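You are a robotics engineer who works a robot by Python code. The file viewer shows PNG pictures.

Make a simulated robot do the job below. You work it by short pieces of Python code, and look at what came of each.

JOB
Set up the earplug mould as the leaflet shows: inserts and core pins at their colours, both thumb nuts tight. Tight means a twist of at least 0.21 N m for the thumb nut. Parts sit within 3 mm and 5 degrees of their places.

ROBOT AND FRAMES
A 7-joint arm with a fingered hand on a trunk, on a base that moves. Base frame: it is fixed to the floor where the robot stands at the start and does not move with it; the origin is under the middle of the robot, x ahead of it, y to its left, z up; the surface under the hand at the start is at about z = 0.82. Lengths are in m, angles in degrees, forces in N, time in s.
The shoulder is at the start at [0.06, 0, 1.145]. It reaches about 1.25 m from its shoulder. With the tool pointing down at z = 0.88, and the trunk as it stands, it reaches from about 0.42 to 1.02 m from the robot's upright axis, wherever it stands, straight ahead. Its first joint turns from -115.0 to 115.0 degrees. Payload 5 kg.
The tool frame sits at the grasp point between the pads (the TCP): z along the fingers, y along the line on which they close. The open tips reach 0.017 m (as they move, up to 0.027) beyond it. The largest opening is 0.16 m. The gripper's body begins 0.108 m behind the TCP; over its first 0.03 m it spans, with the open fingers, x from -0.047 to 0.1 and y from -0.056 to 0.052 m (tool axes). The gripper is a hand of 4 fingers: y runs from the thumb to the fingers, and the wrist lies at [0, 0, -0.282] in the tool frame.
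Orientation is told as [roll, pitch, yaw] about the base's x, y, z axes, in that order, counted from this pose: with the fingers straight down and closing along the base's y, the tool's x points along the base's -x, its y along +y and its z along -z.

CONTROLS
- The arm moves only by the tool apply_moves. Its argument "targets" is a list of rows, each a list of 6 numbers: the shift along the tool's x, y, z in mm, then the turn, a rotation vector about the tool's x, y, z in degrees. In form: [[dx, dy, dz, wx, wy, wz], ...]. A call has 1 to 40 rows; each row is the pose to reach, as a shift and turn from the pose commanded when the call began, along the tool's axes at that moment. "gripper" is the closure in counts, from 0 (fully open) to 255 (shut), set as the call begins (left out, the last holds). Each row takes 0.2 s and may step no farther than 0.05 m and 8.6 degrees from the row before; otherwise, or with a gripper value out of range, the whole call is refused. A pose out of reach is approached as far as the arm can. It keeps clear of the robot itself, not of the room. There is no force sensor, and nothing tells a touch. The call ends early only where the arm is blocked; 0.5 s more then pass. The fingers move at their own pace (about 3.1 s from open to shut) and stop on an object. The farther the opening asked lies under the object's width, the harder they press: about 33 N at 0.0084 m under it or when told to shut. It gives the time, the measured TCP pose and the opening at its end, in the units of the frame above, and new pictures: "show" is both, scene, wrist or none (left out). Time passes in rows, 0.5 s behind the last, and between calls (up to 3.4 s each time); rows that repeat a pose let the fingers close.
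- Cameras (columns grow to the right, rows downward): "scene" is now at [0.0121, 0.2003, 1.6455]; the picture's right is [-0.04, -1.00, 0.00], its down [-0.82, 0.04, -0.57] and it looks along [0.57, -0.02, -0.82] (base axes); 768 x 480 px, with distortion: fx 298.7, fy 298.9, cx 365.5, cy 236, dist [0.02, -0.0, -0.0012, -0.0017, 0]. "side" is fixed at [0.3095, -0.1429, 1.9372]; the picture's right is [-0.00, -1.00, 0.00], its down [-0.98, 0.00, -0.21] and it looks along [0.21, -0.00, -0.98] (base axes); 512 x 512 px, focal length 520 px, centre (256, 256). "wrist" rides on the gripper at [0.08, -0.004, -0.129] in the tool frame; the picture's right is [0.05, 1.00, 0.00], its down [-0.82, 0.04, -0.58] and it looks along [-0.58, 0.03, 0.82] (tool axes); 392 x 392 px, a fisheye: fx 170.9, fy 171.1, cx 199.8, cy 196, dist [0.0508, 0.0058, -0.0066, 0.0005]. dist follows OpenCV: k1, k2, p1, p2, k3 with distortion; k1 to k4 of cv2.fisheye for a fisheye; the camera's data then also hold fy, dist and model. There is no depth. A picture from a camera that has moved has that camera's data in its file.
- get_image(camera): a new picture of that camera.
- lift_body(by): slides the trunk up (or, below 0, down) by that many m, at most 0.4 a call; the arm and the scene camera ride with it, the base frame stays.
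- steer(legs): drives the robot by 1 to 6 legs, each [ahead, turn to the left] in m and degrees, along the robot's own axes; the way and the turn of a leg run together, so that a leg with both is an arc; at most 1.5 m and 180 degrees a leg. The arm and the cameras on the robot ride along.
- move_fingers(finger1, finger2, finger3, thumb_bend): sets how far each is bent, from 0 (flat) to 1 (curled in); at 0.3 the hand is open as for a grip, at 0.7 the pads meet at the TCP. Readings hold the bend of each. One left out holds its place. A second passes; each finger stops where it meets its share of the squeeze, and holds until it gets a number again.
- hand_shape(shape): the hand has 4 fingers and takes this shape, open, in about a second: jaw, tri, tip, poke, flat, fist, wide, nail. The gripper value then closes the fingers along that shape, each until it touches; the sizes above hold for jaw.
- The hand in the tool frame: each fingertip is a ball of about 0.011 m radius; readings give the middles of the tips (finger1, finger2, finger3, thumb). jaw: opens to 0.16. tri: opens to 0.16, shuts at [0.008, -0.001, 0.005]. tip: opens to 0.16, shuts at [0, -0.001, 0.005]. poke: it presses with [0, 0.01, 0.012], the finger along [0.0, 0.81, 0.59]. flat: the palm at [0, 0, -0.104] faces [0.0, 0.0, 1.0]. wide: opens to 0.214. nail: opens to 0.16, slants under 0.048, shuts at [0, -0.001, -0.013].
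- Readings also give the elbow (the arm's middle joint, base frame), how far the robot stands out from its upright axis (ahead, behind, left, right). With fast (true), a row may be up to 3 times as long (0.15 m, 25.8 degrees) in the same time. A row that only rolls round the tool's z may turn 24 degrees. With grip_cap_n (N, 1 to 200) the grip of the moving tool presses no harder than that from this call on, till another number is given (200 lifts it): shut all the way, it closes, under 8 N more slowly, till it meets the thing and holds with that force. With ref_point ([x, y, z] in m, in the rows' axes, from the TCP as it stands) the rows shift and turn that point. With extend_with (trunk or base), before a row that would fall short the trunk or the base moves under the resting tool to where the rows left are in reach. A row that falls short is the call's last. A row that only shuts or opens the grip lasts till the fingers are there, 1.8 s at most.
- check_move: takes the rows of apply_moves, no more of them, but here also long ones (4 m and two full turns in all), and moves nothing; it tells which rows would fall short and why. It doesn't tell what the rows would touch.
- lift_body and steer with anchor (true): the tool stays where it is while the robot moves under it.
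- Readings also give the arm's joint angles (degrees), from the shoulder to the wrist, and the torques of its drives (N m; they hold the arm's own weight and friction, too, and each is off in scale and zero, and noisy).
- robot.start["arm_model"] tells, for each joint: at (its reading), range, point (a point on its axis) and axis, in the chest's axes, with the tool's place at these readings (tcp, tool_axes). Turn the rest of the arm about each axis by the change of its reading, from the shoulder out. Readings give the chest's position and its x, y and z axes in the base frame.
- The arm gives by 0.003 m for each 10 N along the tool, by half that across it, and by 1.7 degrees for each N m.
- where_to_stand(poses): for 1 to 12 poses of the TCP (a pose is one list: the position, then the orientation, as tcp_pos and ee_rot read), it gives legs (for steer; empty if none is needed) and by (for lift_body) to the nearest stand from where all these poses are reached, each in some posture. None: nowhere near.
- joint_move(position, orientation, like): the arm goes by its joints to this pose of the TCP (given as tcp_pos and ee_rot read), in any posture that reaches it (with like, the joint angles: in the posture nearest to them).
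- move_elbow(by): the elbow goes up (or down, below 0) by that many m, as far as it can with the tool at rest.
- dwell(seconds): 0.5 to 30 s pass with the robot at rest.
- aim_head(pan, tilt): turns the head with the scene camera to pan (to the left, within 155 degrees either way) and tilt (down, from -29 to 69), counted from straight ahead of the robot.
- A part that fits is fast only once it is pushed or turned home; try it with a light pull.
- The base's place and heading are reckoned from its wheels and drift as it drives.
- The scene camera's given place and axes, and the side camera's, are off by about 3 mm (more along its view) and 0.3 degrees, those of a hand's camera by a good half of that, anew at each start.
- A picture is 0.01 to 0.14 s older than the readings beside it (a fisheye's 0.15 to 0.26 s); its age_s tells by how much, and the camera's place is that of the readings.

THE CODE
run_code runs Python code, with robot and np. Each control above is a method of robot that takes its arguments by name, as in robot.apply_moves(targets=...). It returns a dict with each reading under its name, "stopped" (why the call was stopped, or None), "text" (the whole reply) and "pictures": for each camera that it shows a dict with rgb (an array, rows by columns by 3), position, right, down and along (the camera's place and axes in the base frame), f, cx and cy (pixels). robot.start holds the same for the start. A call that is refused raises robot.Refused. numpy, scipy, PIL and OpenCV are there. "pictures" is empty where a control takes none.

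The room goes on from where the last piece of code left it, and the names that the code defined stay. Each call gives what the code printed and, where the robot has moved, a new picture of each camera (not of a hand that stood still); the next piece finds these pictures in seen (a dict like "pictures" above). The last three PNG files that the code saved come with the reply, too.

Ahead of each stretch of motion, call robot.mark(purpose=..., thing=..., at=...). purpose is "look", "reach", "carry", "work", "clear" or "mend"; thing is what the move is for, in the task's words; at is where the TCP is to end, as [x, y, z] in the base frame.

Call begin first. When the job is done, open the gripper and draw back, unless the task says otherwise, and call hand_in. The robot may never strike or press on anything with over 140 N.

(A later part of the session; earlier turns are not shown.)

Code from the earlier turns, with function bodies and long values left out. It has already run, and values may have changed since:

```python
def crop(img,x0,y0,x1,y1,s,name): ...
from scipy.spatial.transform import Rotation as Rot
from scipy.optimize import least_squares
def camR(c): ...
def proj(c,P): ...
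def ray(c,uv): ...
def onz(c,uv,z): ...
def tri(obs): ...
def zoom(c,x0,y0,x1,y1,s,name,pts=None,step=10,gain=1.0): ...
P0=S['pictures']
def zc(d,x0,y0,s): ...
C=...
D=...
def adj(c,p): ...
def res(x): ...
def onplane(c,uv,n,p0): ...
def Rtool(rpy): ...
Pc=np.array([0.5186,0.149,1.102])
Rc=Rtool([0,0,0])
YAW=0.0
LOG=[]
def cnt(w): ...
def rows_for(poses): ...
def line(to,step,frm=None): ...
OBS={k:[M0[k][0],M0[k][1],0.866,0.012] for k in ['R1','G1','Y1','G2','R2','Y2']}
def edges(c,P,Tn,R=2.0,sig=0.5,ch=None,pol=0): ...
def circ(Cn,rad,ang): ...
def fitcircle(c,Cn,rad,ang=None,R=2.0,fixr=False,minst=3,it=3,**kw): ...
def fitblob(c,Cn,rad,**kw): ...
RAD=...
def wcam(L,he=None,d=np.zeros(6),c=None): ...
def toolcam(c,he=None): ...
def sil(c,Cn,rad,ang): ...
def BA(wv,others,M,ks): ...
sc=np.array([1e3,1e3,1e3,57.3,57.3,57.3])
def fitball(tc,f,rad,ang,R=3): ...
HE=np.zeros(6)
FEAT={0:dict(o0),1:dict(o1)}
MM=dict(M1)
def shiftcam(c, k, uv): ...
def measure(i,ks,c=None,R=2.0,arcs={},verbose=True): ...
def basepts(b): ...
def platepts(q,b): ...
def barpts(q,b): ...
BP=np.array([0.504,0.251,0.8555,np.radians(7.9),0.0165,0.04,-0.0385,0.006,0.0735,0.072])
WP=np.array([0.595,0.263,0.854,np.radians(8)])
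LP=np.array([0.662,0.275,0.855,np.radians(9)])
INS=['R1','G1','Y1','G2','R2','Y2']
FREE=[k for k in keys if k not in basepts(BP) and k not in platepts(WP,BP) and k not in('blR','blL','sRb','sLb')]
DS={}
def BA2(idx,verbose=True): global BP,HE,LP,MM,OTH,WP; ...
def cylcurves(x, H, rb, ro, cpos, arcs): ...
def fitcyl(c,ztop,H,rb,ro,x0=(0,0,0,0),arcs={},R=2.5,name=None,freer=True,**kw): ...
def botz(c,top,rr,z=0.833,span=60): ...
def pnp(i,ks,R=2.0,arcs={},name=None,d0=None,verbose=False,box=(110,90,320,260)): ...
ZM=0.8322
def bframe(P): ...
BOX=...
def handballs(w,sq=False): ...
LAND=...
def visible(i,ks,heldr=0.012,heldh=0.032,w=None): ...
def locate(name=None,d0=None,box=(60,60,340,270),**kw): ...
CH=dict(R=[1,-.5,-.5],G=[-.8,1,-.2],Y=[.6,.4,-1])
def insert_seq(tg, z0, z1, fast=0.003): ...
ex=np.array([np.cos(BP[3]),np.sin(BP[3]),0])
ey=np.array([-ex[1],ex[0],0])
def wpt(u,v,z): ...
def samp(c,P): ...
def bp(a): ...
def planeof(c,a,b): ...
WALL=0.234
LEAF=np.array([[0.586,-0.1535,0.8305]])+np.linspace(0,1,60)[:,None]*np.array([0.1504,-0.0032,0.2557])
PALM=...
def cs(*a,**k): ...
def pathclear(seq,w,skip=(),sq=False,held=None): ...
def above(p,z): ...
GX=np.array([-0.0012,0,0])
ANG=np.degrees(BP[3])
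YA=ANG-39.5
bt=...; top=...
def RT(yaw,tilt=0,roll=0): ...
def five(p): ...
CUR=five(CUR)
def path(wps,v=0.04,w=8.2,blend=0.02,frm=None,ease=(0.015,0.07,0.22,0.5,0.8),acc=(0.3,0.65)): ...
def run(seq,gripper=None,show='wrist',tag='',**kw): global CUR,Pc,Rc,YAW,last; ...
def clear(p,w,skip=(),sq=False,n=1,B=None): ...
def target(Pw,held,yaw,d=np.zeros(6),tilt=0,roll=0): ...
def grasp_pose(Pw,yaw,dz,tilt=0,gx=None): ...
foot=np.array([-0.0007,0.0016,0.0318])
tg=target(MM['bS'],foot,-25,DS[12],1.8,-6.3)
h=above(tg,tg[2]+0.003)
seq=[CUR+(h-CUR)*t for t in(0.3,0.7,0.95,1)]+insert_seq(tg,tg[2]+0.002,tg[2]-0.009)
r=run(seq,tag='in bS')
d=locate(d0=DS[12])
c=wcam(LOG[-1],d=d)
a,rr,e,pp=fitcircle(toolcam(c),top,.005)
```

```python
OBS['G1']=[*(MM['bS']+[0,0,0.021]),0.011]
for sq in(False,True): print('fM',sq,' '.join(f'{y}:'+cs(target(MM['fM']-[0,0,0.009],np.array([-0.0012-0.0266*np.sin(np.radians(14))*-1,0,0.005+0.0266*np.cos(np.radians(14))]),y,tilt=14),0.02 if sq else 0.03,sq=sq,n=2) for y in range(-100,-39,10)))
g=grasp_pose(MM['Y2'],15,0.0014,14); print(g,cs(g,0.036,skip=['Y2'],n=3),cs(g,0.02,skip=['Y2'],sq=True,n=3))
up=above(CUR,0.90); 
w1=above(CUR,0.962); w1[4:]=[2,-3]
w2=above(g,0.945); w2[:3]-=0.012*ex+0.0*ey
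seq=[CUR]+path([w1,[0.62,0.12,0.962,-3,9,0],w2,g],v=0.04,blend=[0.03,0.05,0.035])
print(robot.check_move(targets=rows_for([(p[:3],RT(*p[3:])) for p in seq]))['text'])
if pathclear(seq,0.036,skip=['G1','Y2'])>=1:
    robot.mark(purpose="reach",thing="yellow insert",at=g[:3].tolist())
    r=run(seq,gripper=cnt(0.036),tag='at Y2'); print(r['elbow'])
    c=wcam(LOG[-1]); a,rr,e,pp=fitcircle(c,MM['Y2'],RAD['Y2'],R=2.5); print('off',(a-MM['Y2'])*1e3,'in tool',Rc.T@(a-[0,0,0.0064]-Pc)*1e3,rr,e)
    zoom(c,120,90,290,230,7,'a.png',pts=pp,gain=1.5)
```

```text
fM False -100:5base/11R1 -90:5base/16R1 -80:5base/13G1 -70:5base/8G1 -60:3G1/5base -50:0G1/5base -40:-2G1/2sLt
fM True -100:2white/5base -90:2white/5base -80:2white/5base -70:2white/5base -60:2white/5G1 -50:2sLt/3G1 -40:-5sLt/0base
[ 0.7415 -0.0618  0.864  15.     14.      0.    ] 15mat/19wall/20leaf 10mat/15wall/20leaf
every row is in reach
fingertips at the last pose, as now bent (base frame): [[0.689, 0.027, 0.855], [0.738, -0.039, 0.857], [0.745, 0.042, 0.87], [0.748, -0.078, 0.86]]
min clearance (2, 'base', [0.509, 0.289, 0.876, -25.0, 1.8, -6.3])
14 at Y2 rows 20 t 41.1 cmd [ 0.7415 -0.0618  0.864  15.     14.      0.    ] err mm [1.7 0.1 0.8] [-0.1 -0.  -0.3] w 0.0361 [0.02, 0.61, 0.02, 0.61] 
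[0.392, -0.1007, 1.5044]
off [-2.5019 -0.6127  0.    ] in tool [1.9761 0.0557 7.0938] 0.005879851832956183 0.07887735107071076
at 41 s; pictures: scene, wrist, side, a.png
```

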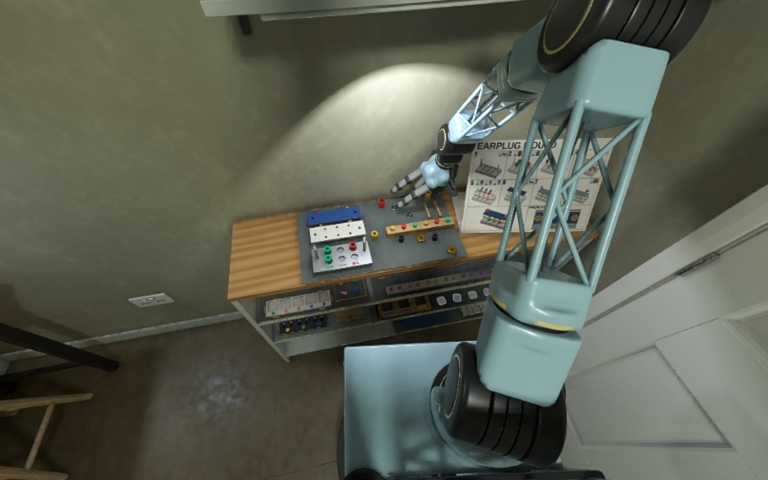

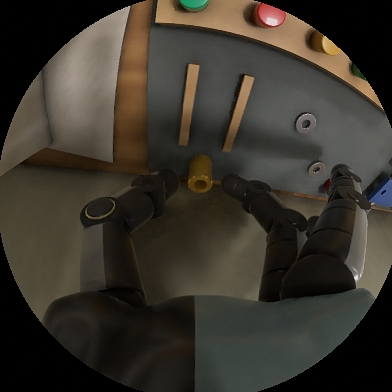

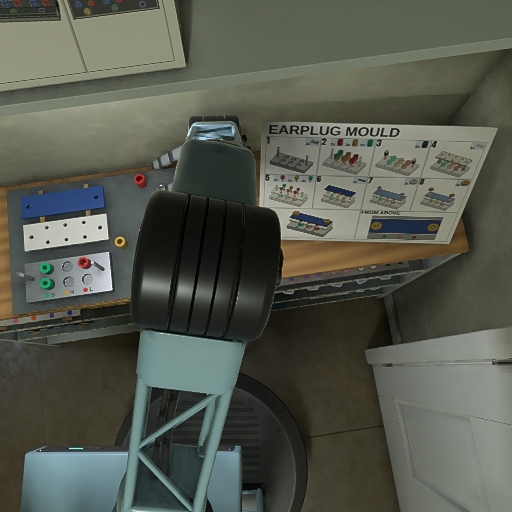

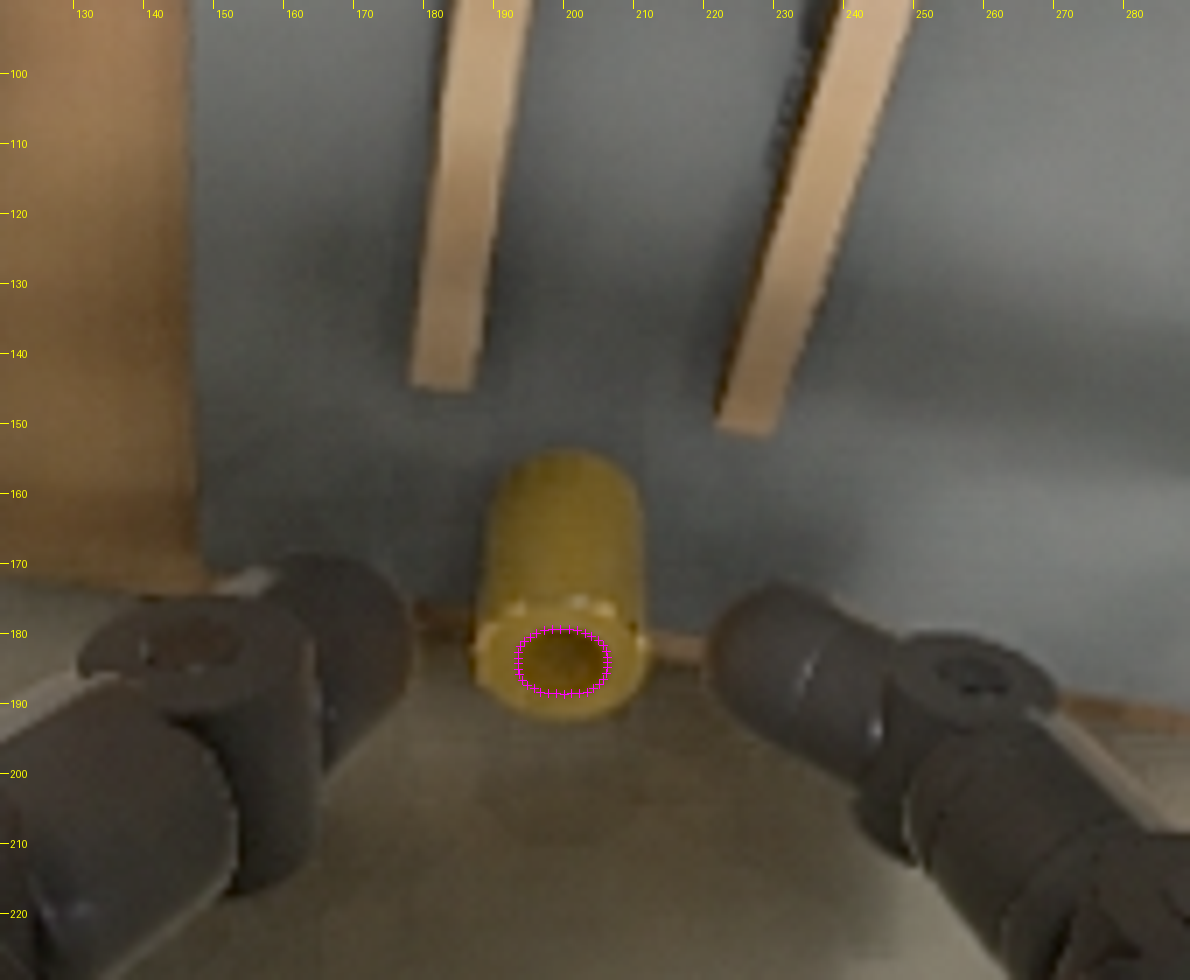

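```python
LAND.discard('Y2'); OBS.pop('Y2',None)
g2=CUR.copy(); g2[:3]+=Rtool([0,0,CUR[3]])@np.array([0.0023,0,0]); g2[2]-=0.0003
def foot_for(tilt,L=0.0266): return np.array([-0.0012+L*np.sin(np.radians(tilt)),-0.0003,0.005+L*np.cos(np.radians(tilt))])
tg=target(MM['fM']+[0,0,0.004],foot_for(14),-68,tilt=14)
w1=above(g2,0.945); w1[:3]-=0.015*ex
seq=[g2]*5+path([w1,[0.62,0.08,0.978,-15,14,0],above(tg,0.978),tg],v=0.04,blend=[0.035,0.05,0.03],frm=g2)
print(robot.check_move(targets=rows_for([(p[:3],RT(*p[3:])) for p in seq]))['text'][:200],len(seq))
if pathclear(seq,0.02,sq=True,held=(.015,.034))>=1:
    robot.mark(purpose="carry",thing="yellow insert",at=[float(tg[0]),float(tg[1]),0.876])
    r=run(seq,gripper=cnt(0.017),grip_cap_n=12,tag='pre fM'); print(r['fingertips'])
    d=locate('a.png')
    top,bt=fitcyl(wcam(LOG[-1]),0.0015,0.0291,.006,.0108,x0=(-.0025,0,0.0073,0),name='b.png',R=1.8,ch=CH['Y'],arcs=dict(top=np.r_[np.arange(130,231,10.)]))
```

```text
every row is in reach
fingertips at the last pose, as now bent (base frame): [[0.59, 0.328, 0.896], [0.514, 0.26, 0.883], [0.612, 0.274, 0.91], [0.459, 0.238, 0.885]] 25
min clearance (9, 'mat', [0.739, -0.062, 0.864, 15.0, 14.0, 0.0])
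15 pre fM rows 25 t 46.6 cmd [  0.4861   0.2512   0.8885 -68.      14.       0.    ] err mm [ 2.2 -1.1 -0.2] [-0.1 -0.  -0.1] w 0.0171 [0.23, 0.66, 0.23, 0.65] 
[[0.0295, 0.0999, 0.0012], [0.0009, 0.0176, 0.0056], [-0.0296, 0.0984, 0.0028], [0.0001, -0.0206, 0.0042]]
pose 15 [ 0.46 -1.3  -1.45 -0.07 -0.23 -0.18] n 7 of 7 rms px 0.12 []
held top [-3.69  0.1   1.5 ] bot [ 6.04 -0.85 30.6 ] tilt [19.2 -1.9] d [11.7 21.7] res 0.09
at 47 s; pictures: scene, wrist, side, a.png, b.png
```

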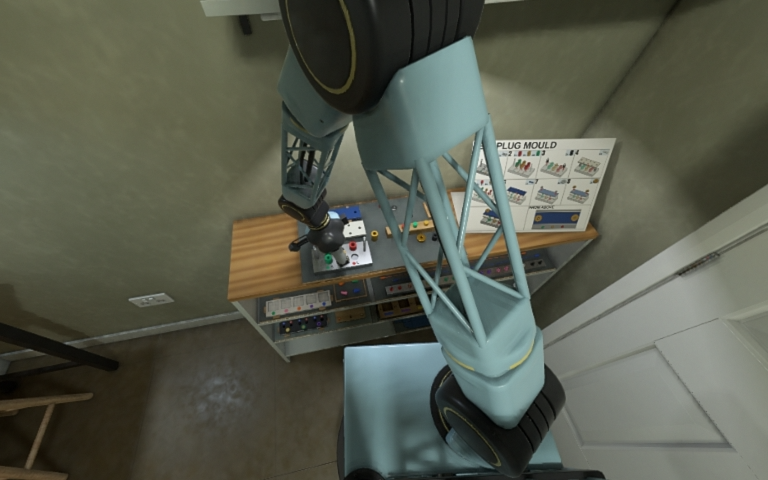

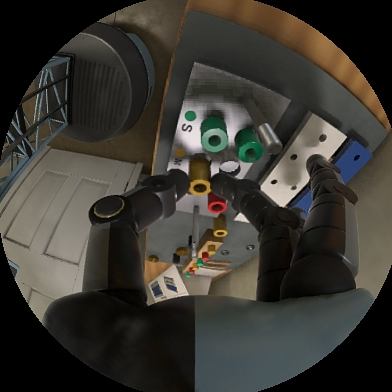

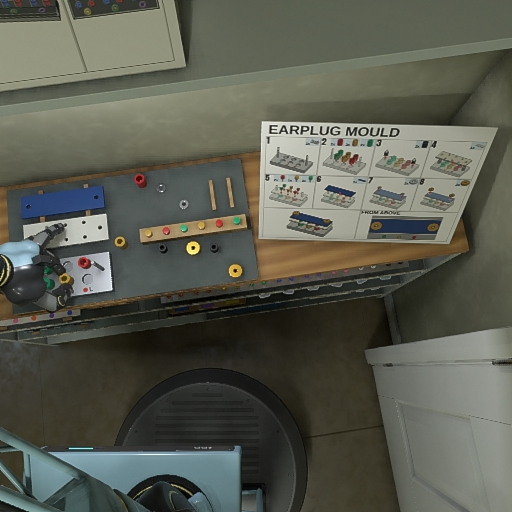

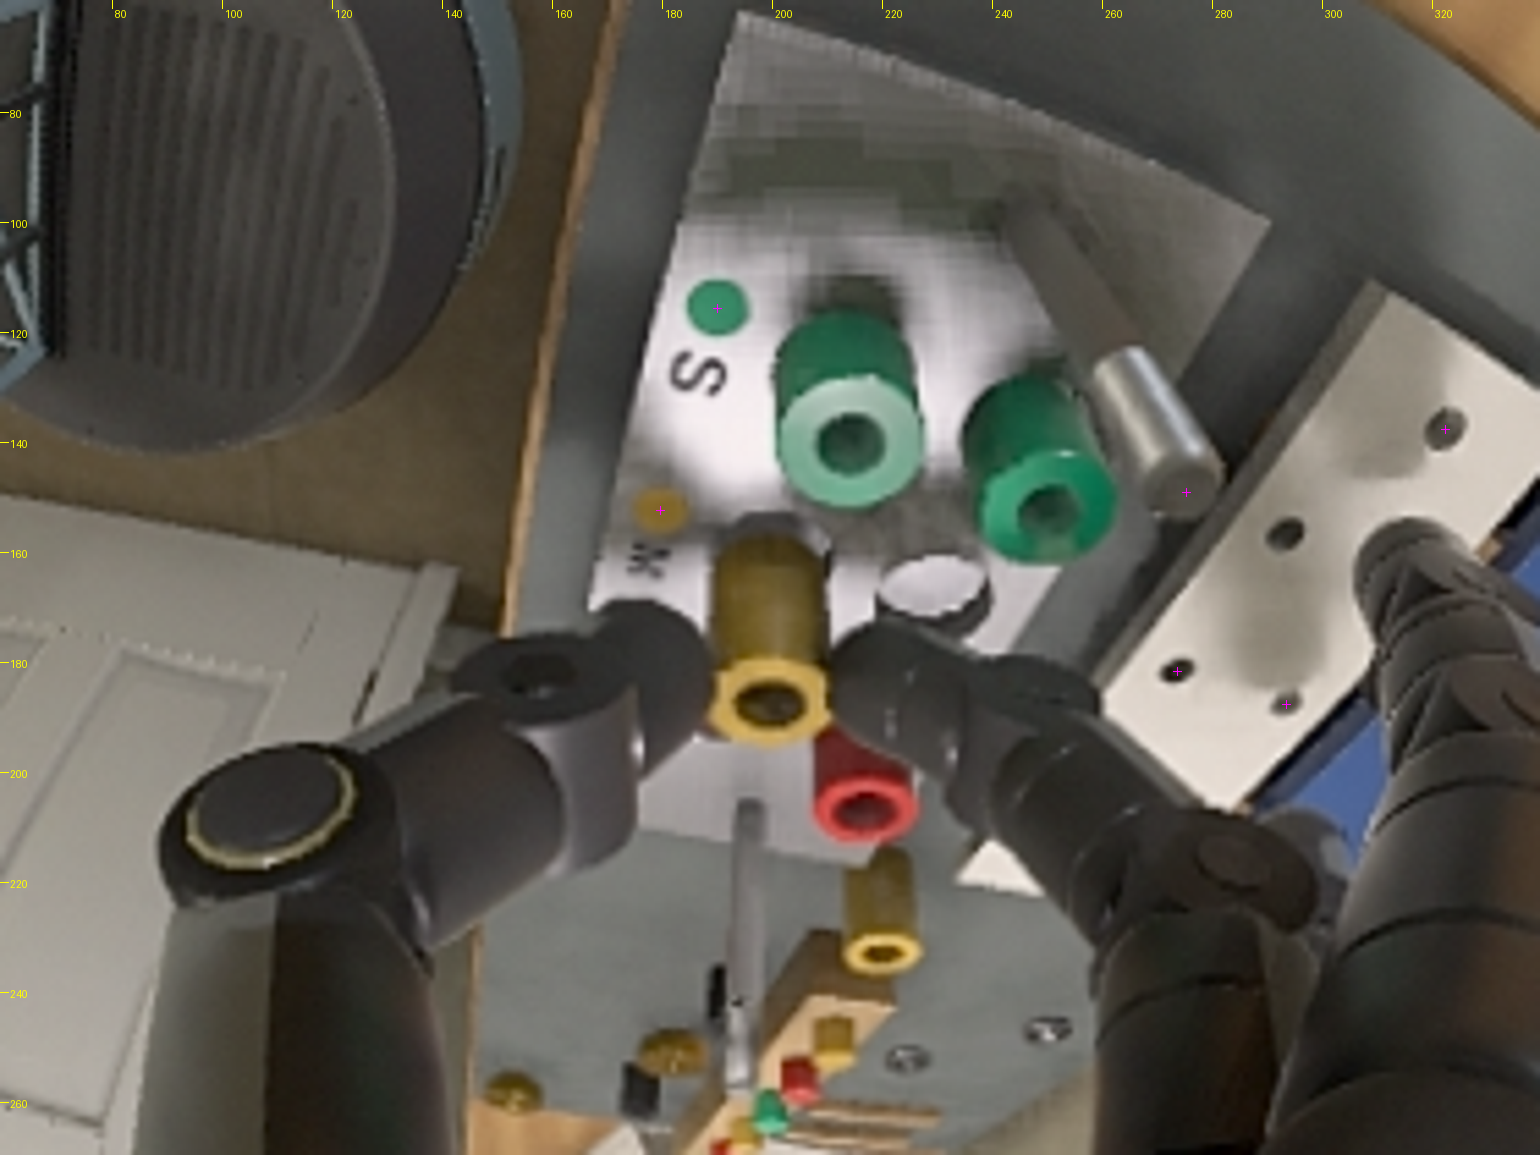

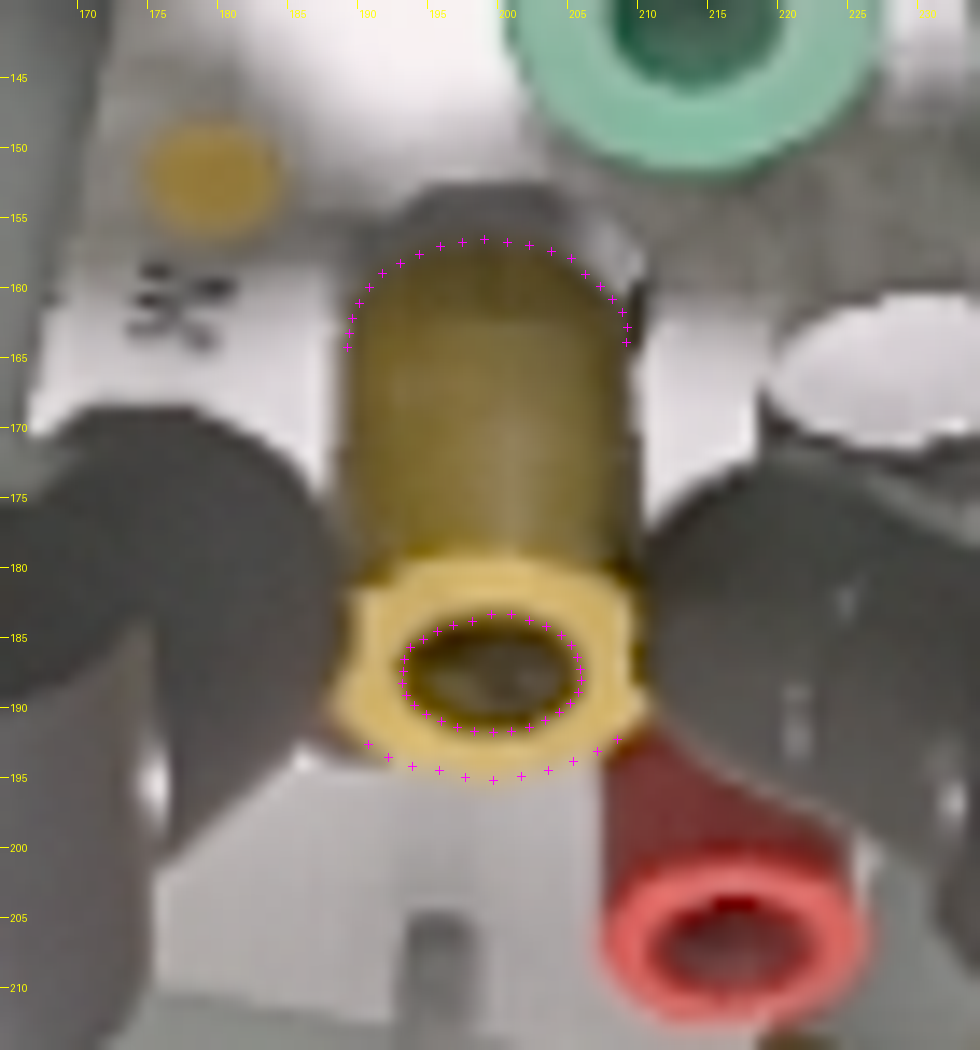

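```python
def fitcyl(c,ztop,H,rb,ro,x0=(0,0,0,0),arcs={},R=2.5,name=None,freer=True,quiet=False,**kw):
    tc=toolcam(c); y=np.r_[np.array(x0)*1e3,rb*1e3,ro*1e3]
    cur=lambda y:cylcurves([y[0]/1e3,y[1]/1e3,ztop,y[2]/1e3,y[3]/1e3],H,y[4]/1e3 if rb else 0,y[5]/1e3,tc['position'],arcs)
    for it in range(4):
        P,Tn=cur(y); uv,n,st=edges(tc,P,Tn,R=R if it==0 else 1.2,**kw); wt=np.minimum(st/np.median(st),1)
        s=least_squares(lambda y:np.r_[wt*((proj(tc,cur(y)[0])-uv)*n).sum(1),(y[4]-rb*1e3)*1.0,(y[5]-ro*1e3)*(1.0 if freer else 20)],y,loss='soft_l1',f_scale=.2); y=s.x
    if name: zoom(c,165,140,235,215,12,name,pts=uv,gain=1.6,step=5)
    top=np.array([y[0]/1e3,y[1]/1e3,ztop]); ax=np.array([y[2]/1e3,y[3]/1e3,H]); ax/=np.linalg.norm(ax); bot=top+ax*H
    if not quiet: print('held top',(top*1e3).round(2),'bot',(bot*1e3).round(2),'tilt',np.degrees(np.arctan2(ax[:2],ax[2])).round(1),'d',(2*y[4:]).round(1),'res',np.median(abs(s.fun)).round(2))
    return top,bot
TOPA=dict(top=np.r_[np.arange(130,231,10.)])
for i,col,rb,x0 in((3,'R',.007,(-.0015,0,0,0)),(7,'G',.005,(-.001,0,0,0)),(10,'G',.005,(-.001,-.001,0,0)),(14,'Y',.006,(0.0003,0,.0075,0))):
    fitcyl(LOG[i]['r']['pictures']['wrist'],0.0014,0.0305,rb,.0108,x0=x0,R=1.8,ch=CH[col],arcs=TOPA)
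def addland(k,P,rad,free=True):
    MM[k]=np.array(P,float); RAD[k]=rad; LAND.add(k)
    if free and k not in FREE: FREE.append(k)
addland('R1p',MM['bL']+[0,0,.021],.007); addland('G2p',MM['fS']+[0,0,.021],.005); addland('G1p',MM['bS']+[0,0,.021],.005)
def addfeat(i,ks,R=2.0,arcs={}):
    old=dict(FEAT.get(i,{})); measure(i,ks,c=wcam(LOG[i],d=DS.get(i,np.zeros(6))),R=R,arcs=arcs); old.update(FEAT[i]); FEAT[i]=old
addfeat(8,['R1p']); addfeat(9,['R1p']); addfeat(10,['R1p']); addfeat(12,['G2p']); addfeat(13,['G2p']); addfeat(15,['R1p','G2p','G1p','Y1','hfS'])
IDX=[0,1,2,4,5,6,7,8,9,10,12,13,15]
BA2(IDX)
for k,s_ in(('R1p','bL'),('G2p','fS'),('G1p','bS')): print(k,(MM[k]-MM[s_])*1e3)
top,bt=fitcyl(wcam(LOG[15]),0.0015,0.0305,.006,.0108,x0=(-.0035,0,0.009,0),R=1.8,ch=CH['Y'],arcs=TOPA)
c=wcam(LOG[15],d=DS[15]); zoom(c,170,135,245,200,14,'a.png',gain=1.5,pts=np.vstack([proj(c,circ(MM[k],.0116,np.arange(0,360,15.))[0]) for k in('fM','bM')]))
```

```text
held top [-1.93 -0.12  1.4 ] bot [-1.81 -0.03 31.9 ] tilt [0.2 0.2] d [13.6 21.6] res 0.07
held top [-0.62 -0.1   1.4 ] bot [-0.93 -0.   31.9 ] tilt [-0.6  0.2] d [ 9.7 21.5] res 0.1
held top [-0.91 -0.52  1.4 ] bot [-0.38 -0.57 31.9 ] tilt [ 1.  -0.1] d [ 9.8 21.2] res 0.07
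held top [ 0.39 -0.01  1.4 ] bot [ 7.35  0.37 31.09] tilt [13.2  0.7] d [10.9 21.3] res 0.09
8 R1p [0.02 0.31] 14.2 0.04 
9 R1p [-0.11  0.38] 14.2 0.05 
10 R1p [ 0.93 -0.35] 14.3 0.05 
12 G2p [0.68 0.31] 10.3 0.14 
13 G2p [ 0.88 -0.03] 10.5 0.13 
15 R1p [-0.61  0.19] 13.8 0.05 
15 G2p [ 0.31 -0.16] 10.2 0.09 
15 G1p [-0.89  1.21] 9.7 0.11 
15 Y1 [-0.53 -0.33] 11.2 0.07 
15 hfS [-0.1   0.05] 8.0 0.06 
HE [-0.9199  0.2007  2.4714 -0.1304 -0.0563 -0.2316] [0.3676 0.3254 2.0156 0.0623 0.0663 0.0993] rms 0.6432518923996587
BP [ 0.503   0.2518  0.8521  0.1479  0.0165  0.04   -0.0388  0.0062  0.0739  0.0723] 8.476583958910037 [0.2899 0.3053 2.0645 1.7219 0.0471 0.0755 0.0937 0.0727 0.1342 0.1849]
WP [0.5954 0.2643 0.8501 0.1443] 8.266354089161585 LP [0.6637 0.2769 0.8504 0.1415] 8.109261706097294
0 [-0.3667 -0.3867 -0.4012 -0.0508 -0.163   0.1007]
1 [ 0.0135  0.3419 -0.7862 -0.2308 -0.0475 -0.0042]
2 [-0.1465 -0.1704 -0.3569 -0.2556  0.0244 -0.0856]
4 [ 0.3147 -0.2846  0.8187 -0.0743 -0.0319  0.0587]
5 [ 0.0688  0.278  -0.3821 -0.061  -0.0909  0.0535]
6 [ 0.0742  0.4089  0.2696 -0.0688 -0.042   0.0411]
7 [ 0.0794 -0.1589  0.3013  0.099   0.0476 -0.0574]
8 [-0.0304 -0.2887  1.2446  0.0293  0.1093 -0.0858]
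9 [-0.1257  0.2565  1.354   0.0683  0.1158 -0.0273]
10 [-0.0718  0.3016 -0.7423  0.0801 -0.1563  0.2928]
12 [-0.0849  0.7412  0.7095  0.0527  0.1628 -0.0654]
13 [ 0.1842 -0.3448 -0.1054  0.0783 -0.1352  0.0285]
15 [ 0.1422 -0.3692 -1.1844 -0.1513 -0.1275 -0.0464]
R1p [-0.4835  0.243  21.9529]
G2p [-0.0345  0.7109 21.8492]
G1p [-25.0434  18.4584  62.3466]
held top [-2.98  0.32  1.5 ] bot [ 5.82 -0.53 30.69] tilt [16.8 -1.7] d [11.4 20.9] res 0.05
at 47 s; pictures: a.png
```

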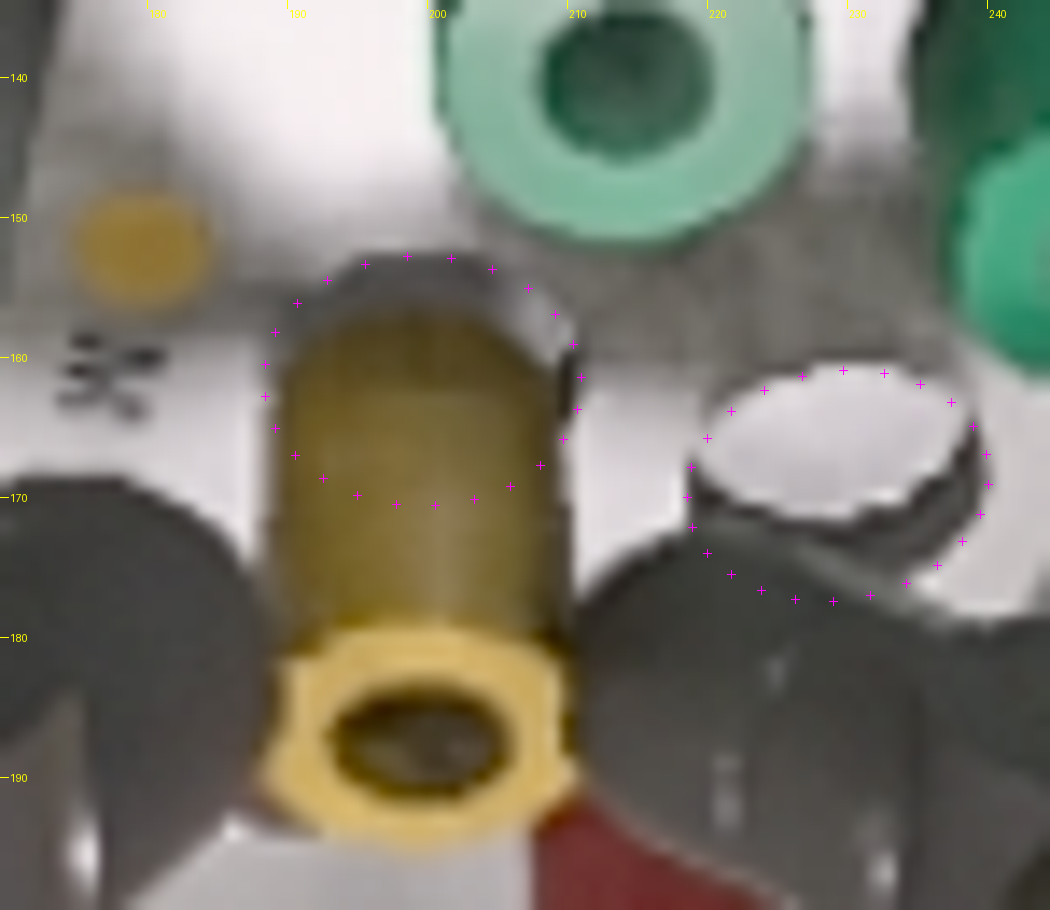

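```python
GROUPS=[INS,['py1','pr1','pg1','py2','pr2','pg2'],['nA','nB'],['sp1','sp2'],['w1','w2'],['R1p','G2p','G1p']]
def BA2(idx,verbose=True):
    global HE,BP,WP,LP,MM,OTH
    nw=len(idx); others=[(P0['scene'],C),(P0['side'],D)]
    def un(x):
        X=dict(zip(FREE,x[24+6*(nw+2):].reshape(-1,3))); X.update(basepts(x[6:16])); X.update(platepts(x[16:20],x[6:16])); X.update(barpts(x[20:24],x[6:16])); return X
    F0=np.array([MM[k] for k in FREE]).ravel()
    def res(x):
        he=x[:6]; X=un(x); rr=list((he[:3]-[0,0,0.0011])/[0.002,0.002,0.00002])+list(he[3:]/np.radians(0.3))+list((x[24+6*(nw+2):]-F0)/0.01)
        for j,i in enumerate(idx):
            d=x[24+6*j:30+6*j]; o=FEAT[i]; c=wcam(LOG[i],he,d); kk=[k for k in o if k in X]
            sg=np.array([0.4 if (i==0 and k[0] in 'pws') else 0.13 for k in kk])[:,None]
            rr+=list(((proj(c,[X[k] for k in kk])-np.array([o[k] for k in kk]))/sg).ravel())+list(d[:3]/[0.0006,0.0006,0.0008])+list(d[3:]/np.radians(0.15))
        for j,(c,o) in enumerate(others):
            p=x[24+6*(nw+j):30+6*(nw+j)]; kk=[k for k in o if k in X]
            rr+=list(((proj(adj(c,p),[X[k] for k in kk])-np.array([o[k] for k in kk]))/0.3).ravel())+list(p[:3]/0.004)+list(p[3:]/np.radians(0.3))
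        for grp in GROUPS:
            z=np.array([X[k][2] for k in grp]); rr+=list((z-z.mean())/0.0001)
        return np.array(rr)
    x0=np.r_[HE,BP,WP,LP,np.concatenate([DS.get(i,np.zeros(6)) for i in idx]),OTH.ravel(),F0]
    s=least_squares(res,x0,loss='soft_l1',x_scale=1e-3,max_nfev=30); x=s.x
    HE,BP,WP,LP=x[:6],x[6:16],x[16:20],x[20:24]; MM.update(un(x))
    for j,i in enumerate(idx): DS[i]=x[24+6*j:30+6*j]
    OTH=x[24+6*nw:36+6*nw].reshape(2,6)
    if verbose:
        print('HE',HE*sc,'rms',np.std(s.fun)); print('BP',BP,np.degrees(BP[3])); print('WP',WP,np.degrees(WP[3]),'LP',LP,np.degrees(LP[3]))
        for i in idx[-4:]: print(i,DS[i]*sc)
HE[2]=0.0011; MM['G1p']=MM['bS']+[0,0,.022]
BA2(IDX)
for k,s_ in(('R1p','bL'),('G2p','fS'),('G1p','bS')): print(k,(MM[k]-MM[s_])*1e3)
print('insert top z',MM['Y1'][2])
top,bt=fitcyl(wcam(LOG[15]),0.0016,0.0305,.006,.0108,x0=(-.0035,0,0.009,0),R=1.8,ch=CH['Y'],arcs=TOPA)
def worldof(i,h): return LOG[i]['P']+DS[i][:3]+Rot.from_rotvec(DS[i][3:]).as_matrix()@LOG[i]['R']@h
print('foot vs socket',(worldof(15,bt)-MM['fM'])*1e3, 'axis',LOG[15]['R']@(bt-top)*1e3)
tg=target(MM['fM'],bt,-68,DS[15],tilt=15.5); tg[2]-=DS[15][2]*0.5; print(tg,CUR,cs(above(tg,tg[2]-0.008),0.02,sq=True,n=3))
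```

```text
HE [-0.954   0.2464  1.1003 -0.1415 -0.063  -0.2273] rms 0.5843668378420629
BP [ 0.503   0.2518  0.8535  0.1478  0.0165  0.04   -0.0388  0.0062  0.0739  0.0723] 8.468165939624614
WP [0.5954 0.2643 0.8515 0.1441] 8.256419377661265 LP [0.6637 0.277  0.8518 0.1413] 8.095350000265977
10 [-0.1289  0.3668 -0.8153  0.0882 -0.1405  0.2922]
12 [-0.1551  0.7457  0.7279  0.0593  0.176  -0.0657]
13 [ 0.2517 -0.2266 -0.1308  0.0731 -0.1239  0.0269]
15 [ 0.2187 -0.6416 -1.1844 -0.1425 -0.1143 -0.0464]
R1p [-0.4674  0.2509 21.9217]
G2p [-0.0637  0.7407 21.9133]
G1p [-0.5067 -0.8159 21.9173]
insert top z 0.8630489006336305
held top [-3.98  0.43  1.6 ] bot [ 5.   -0.42 30.74] tilt [17.1 -1.7] d [11.6 21.3] res 0.06
foot vs socket [ 0.2873 -1.461   2.7543] axis [ -1.4124   1.218  -30.4429]
[  0.4855   0.2534   0.885  -68.      15.5      0.    ] [  0.4861   0.2512   0.8885 -68.      14.       0.    ] 3white/7G1/7base
at 47 s; pictures: none, as the robot has not moved
```

```python
top,bt=fitcyl(wcam(LOG[15]),0.0020,0.0305,.006,.0108,x0=(-.004,0,0.009,0),R=1.8,ch=CH['Y'],arcs=TOPA)
tg=target(MM['fM'],bt,-68,DS[15],tilt=15.2); tg[2]-=DS[15][2]*0.5
h=above(tg,tg[2]+0.003)
r=run([CUR+(h-CUR)*0.6]+insert_seq(tg,tg[2]+0.0025,tg[2]-0.008),tag='in fM')
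LAND.discard('fM'); d=locate(d0=DS[15]); c=wcam(LOG[-1],d=d)
t2,b2=fitcyl(c,0.002,0.022,.006,.0112,x0=(top[0],top[1],0.006,0),R=1.5,ch=CH['Y'],arcs=TOPA); print('top vs socket',(worldof(len(LOG)-1,t2)-MM['fM'])*1e3)
zoom(c,155,130,245,215,11,'a.png',gain=1.5,pts=proj(c,circ(MM['fM'],.0116,np.arange(0,360,15.))[0]))
```

```text
held top [-4.23  0.45  2.  ] bot [ 4.79 -0.41 31.12] tilt [17.2 -1.7] d [11.6 21.4] res 0.06
16 in fM rows 8 t 48.8 cmd [  0.4854   0.2535   0.8774 -68.      15.2      0.    ] err mm [ 1.4 -0.2  0.2] [-0.1 -0.1  0. ] w 0.0178 [0.18, 0.66, 0.18, 0.65] 
pose 16 [ 0.25 -0.47 -0.86  0.03 -0.15 -0.06] n 7 of 7 rms px 0.07 []
held top [-4.13  0.35  2.  ] bot [ 3.18 -0.7  22.72] tilt [19.4 -2.9] d [11.6 21.7] res 0.06
top vs socket [ 1.0392 -0.3734 22.1704]
at 49 s; pictures: scene, wrist, side, a.png
```

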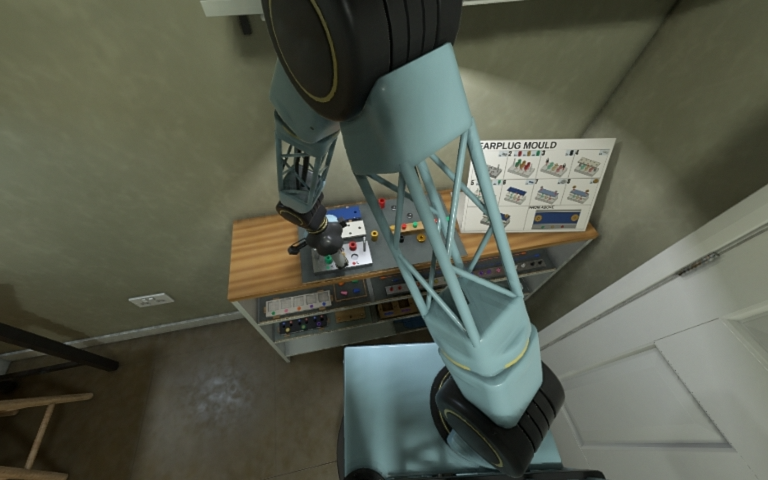

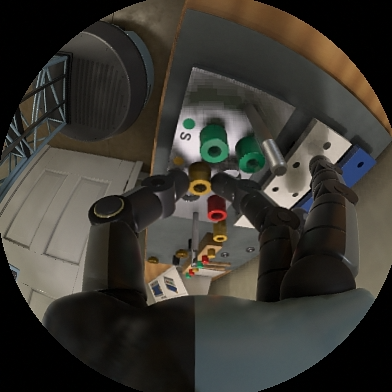

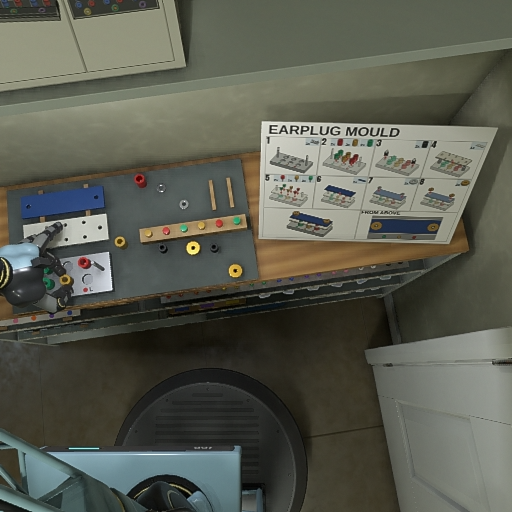

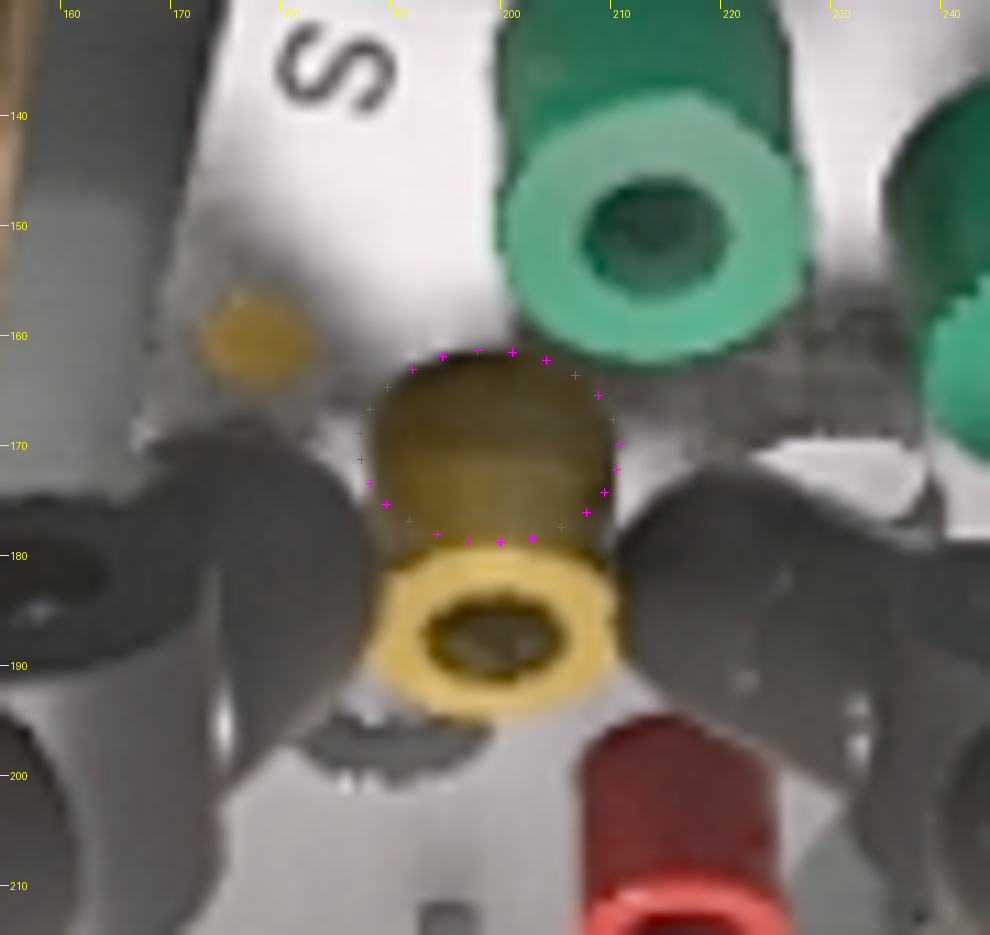

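```python
addland('Y2p',MM['fM']+[0,0,.022],.006); GROUPS[-1].append('Y2p')
for k in('R1','G1','G2','Y2'): OBS[k]=[*MM[k+'p'],0.011]
for k in('Y1','R2'): OBS[k]=[*MM[k],0.011]
for sq in(False,True): print('Y1',sq,' '.join(f'{y}:'+cs(grasp_pose(MM['Y1'],y,0.002),0.02 if sq else 0.03,skip=['Y1'],sq=sq,n=2) for y in range(-105,-29,5)))
for sq in(False,True): print('bM',sq,' '.join(f'{y}:'+cs(target(MM['bM']-[0,0,0.008],np.array([-0.0012,0,0.0325]),y),0.02 if sq else 0.027,sq=sq,n=2) for y in range(-40,-21,3)))
OBS['tmp']=[*(MM['bM']+[0,0,.022]),.011]
for dz in(0.008,0.005):
  for sq in(False,True): print('fL',dz,sq,' '.join(f'{y}:'+cs(target(MM['fL']-[0,0,dz],foot_for(9,0.0275),y,tilt=9),0.02 if sq else 0.026,sq=sq,n=2) for y in range(-40,-21,3)))
del OBS['tmp']
for t in(7,9,11): print('R2',t,' '.join(f'{y}:'+cs(grasp_pose(MM['R2'],y,0.002,t),0.03,skip=['R2'],n=2) for y in(9,11,13,15)))
```

```text
Y1 False -105:-4sRt/4base -100:2sRt/6base -95:7sRt/8base -90:7R2/10base -85:9R2/12base -80:14white/15base -75:12white/16mat -70:10white/16mat -65:8white/16mat -60:6white/16mat -55:4white/16mat -50:3white/16mat -45:1white/16mat -40:0white/16mat -35:-1white/15rack -30:-2white/12rack
Y1 True -105:-3sRt/6base -100:2sRt/7base -95:7sRt/9base -90:4blue/11base -85:-1blue/13base -80:-2blue/14white -75:-2blue/13white -70:-2blue/11white -65:-2blue/7white -60:1blue/3white -55:-1white/3blue -50:-2blue/-2white -45:-2blue/-2white -40:-2blue/-2white -35:-2blue/-2white -30:-2white/-1blue
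bM False -40:-3Y2/6G1 -37:-2Y2/5G1 -34:0Y2/3R1 -31:1Y2/2R1 -28:0R1/1G1 -25:-1R1/-1G1 -22:-3R1/-2G1
bM True -40:-3Y2/6R1 -37:-2Y2/5R1 -34:-1Y2/4R1 -31:0Y2/2R1 -28:1R1/1G1 -25:0R1/0G1 -22:-2R1/-1G1
fL 0.008 False -40:0tmp/0R1 -37:0tmp/2R1 -34:0tmp/3Y2 -31:0tmp/1Y2 -28:-1sLt/0Y2 -25:-6sLt/-2Y2 -22:-11sLt/-3Y2
fL 0.008 True -40:-3G1/1R1 -37:-5G1/2R1 -34:-6G1/2tmp -31:-6G1/2Y2 -28:-5G1/0Y2 -25:-3G1/-1Y2 -22:-2Y2/-1sLt
fL 0.005 False -40:0R1/2tmp -37:2R1/2tmp -34:2tmp/3R1 -31:2tmp/2Y2 -28:-1sLt/1Y2 -25:-6sLt/0Y2 -22:-11sLt/-2Y2
fL 0.005 True -40:-1G1/1R1 -37:-4G1/2R1 -34:-6G1/3R1 -31:-6G1/3Y2 -28:-5G1/2Y2 -25:-2G1/0Y2 -22:-1sLt/-1Y2
R2 7 9:11wall/13blue 11:12wall/13blue 13:10wall/13blue 15:9wall/13blue
R2 9 9:12blue/12wall 11:12blue/16mat 13:12blue/15wall 15:12blue/13wall
R2 11 9:11blue/13wall 11:11blue/16mat 13:11blue/16mat 15:11blue/16mat
at 49 s; pictures: none, as the robot has not moved
```

```python
g=grasp_pose(MM['Y1'],-91,0.0020)
w1=above(CUR,0.962); w1[4]=10
seq=[CUR]+path([w1,above(g,0.962),g],v=0.04,blend=0.03)
if pathclear(seq,0.030,skip=['Y1','Y2'])>=1:
    robot.mark(purpose="reach",thing="yellow insert",at=g[:3].tolist())
    r=run(seq,gripper=cnt(0.030),tag='at Y1')
    d=locate('a.png',heldr=0); c=wcam(LOG[-1]); a,rr,e,pp=fitcircle(c,MM['Y1']-[0,0,d[2]],RAD['Y1']); print('in tool',Rc.T@(a-Pc)*1e3,rr,e)
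```

```text
min clearance (5, 'G1', [0.485, 0.254, 0.877, -68.0, 15.2, 0.0])
17 at Y1 rows 13 t 52.6 cmd [  0.572    0.1449   0.865  -91.       0.       0.    ] err mm [ 1.2 -0.9  1.6] [-0.1  0.  -0.2] w 0.0297 [0.02, 0.63, 0.02, 0.62] 
pose 17 [-0.84  0.99  0.07  0.2   0.11 -0.03] n 13 of 14 rms px 0.23 ['Y1']
in tool [-2.4445  0.3081  2.073 ] 0.0056972721756504766 0.21767631895276718
at 53 s; pictures: scene, wrist, side, a.png
```

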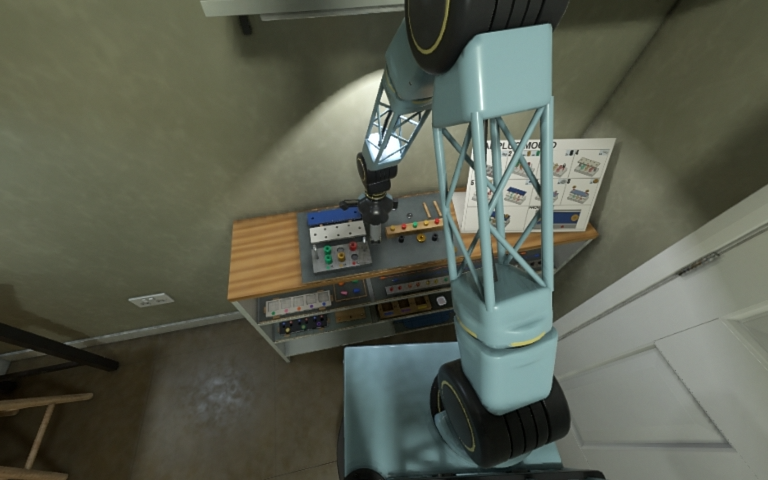

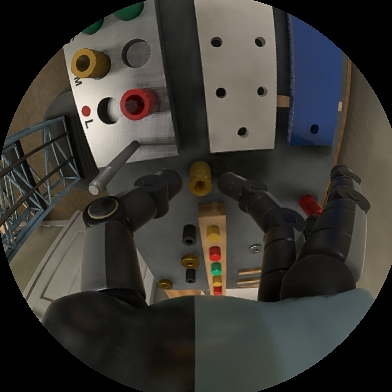

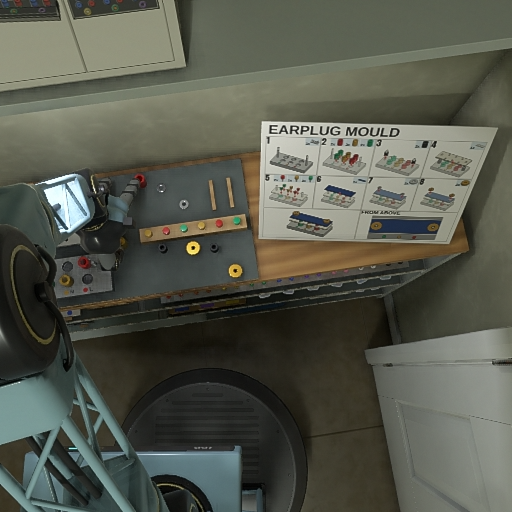

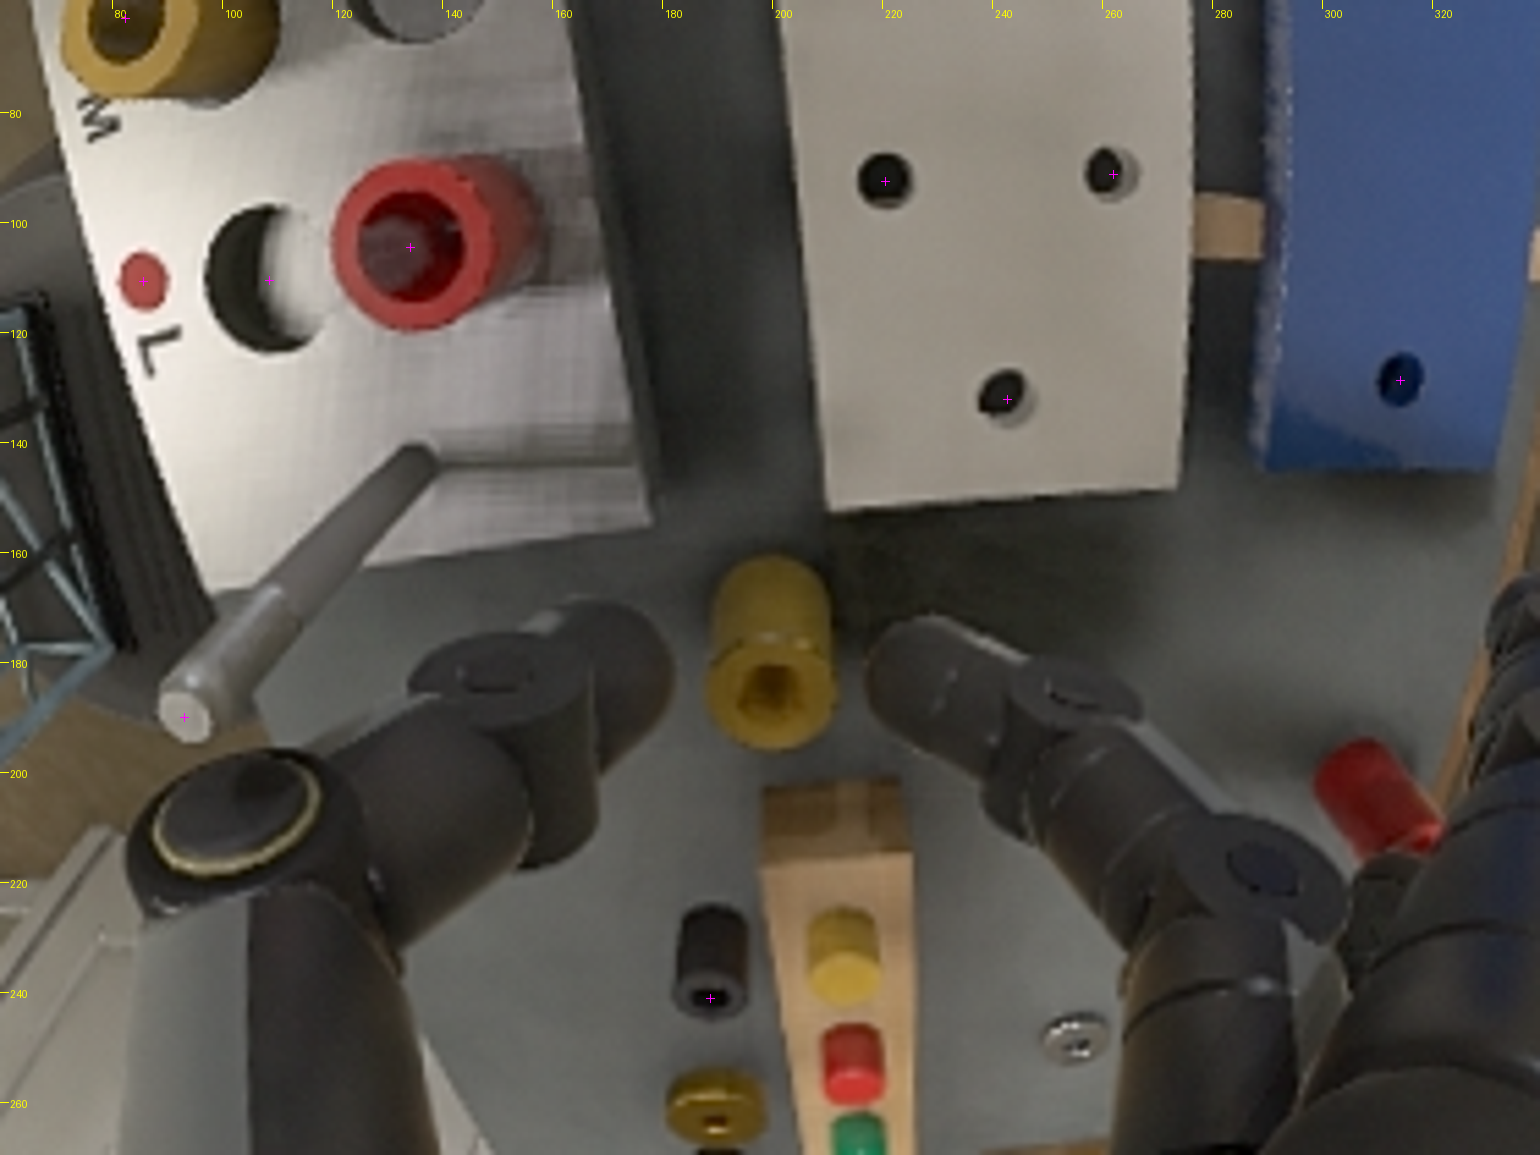

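```python
LAND.discard('Y1'); OBS.pop('Y1',None)
tg=target(MM['bM']+[0,0,0.004],np.array([-0.0015,-0.0003,0.0328]),-30)
seq=[CUR]*2+path([above(CUR,0.977),above(tg,0.977),tg],v=0.04,blend=0.025)
if pathclear(seq,0.02,sq=True,held=(.011,.033))>=1:
    robot.mark(purpose="carry",thing="yellow insert",at=[float(tg[0]),float(tg[1]),0.878])
    r=run(seq,gripper=cnt(0.019),tag='pre bM'); print(r['fingertips'])
    d=locate('a.png')
    top,bt=fitcyl(wcam(LOG[-1]),0.0022,0.0305,.006,.0108,x0=(-.002,0,0,0),name='b.png',R=1.8,ch=CH['Y'],arcs=TOPA)
    print('foot vs socket',(worldof(len(LOG)-1,bt)-MM['bM'])*1e3)
```

```text
min clearance (5, 'Y2', [0.518, 0.255, 0.89, -30.0, 0.0, 0.0])
18 pre bM rows 18 t 57.1 cmd [  0.5182   0.2552   0.8903 -30.       0.       0.    ] err mm [ 1.1  0.1 -0.9] [-0.2 -0.1 -0. ] w 0.0188 [0.1, 0.66, 0.16, 0.65] 
[[0.0295, 0.1156, -0.0066], [-0.0006, 0.0183, 0.0064], [-0.0297, 0.1092, -0.0033], [0.0, -0.0236, 0.0041]]
pose 18 [-0.67 -0.49 -1.38 -0.02 -0.39 -0.23] n 12 of 12 rms px 0.15 []
held top [-2.43 -0.57  2.2 ] bot [-2.07 -1.45 32.69] tilt [ 0.7 -1.7] d [11.8 21.2] res 0.06
foot vs socket [-0.5443 -1.7841  2.7416]
at 57 s; pictures: scene, wrist, side, a.png, b.png
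```

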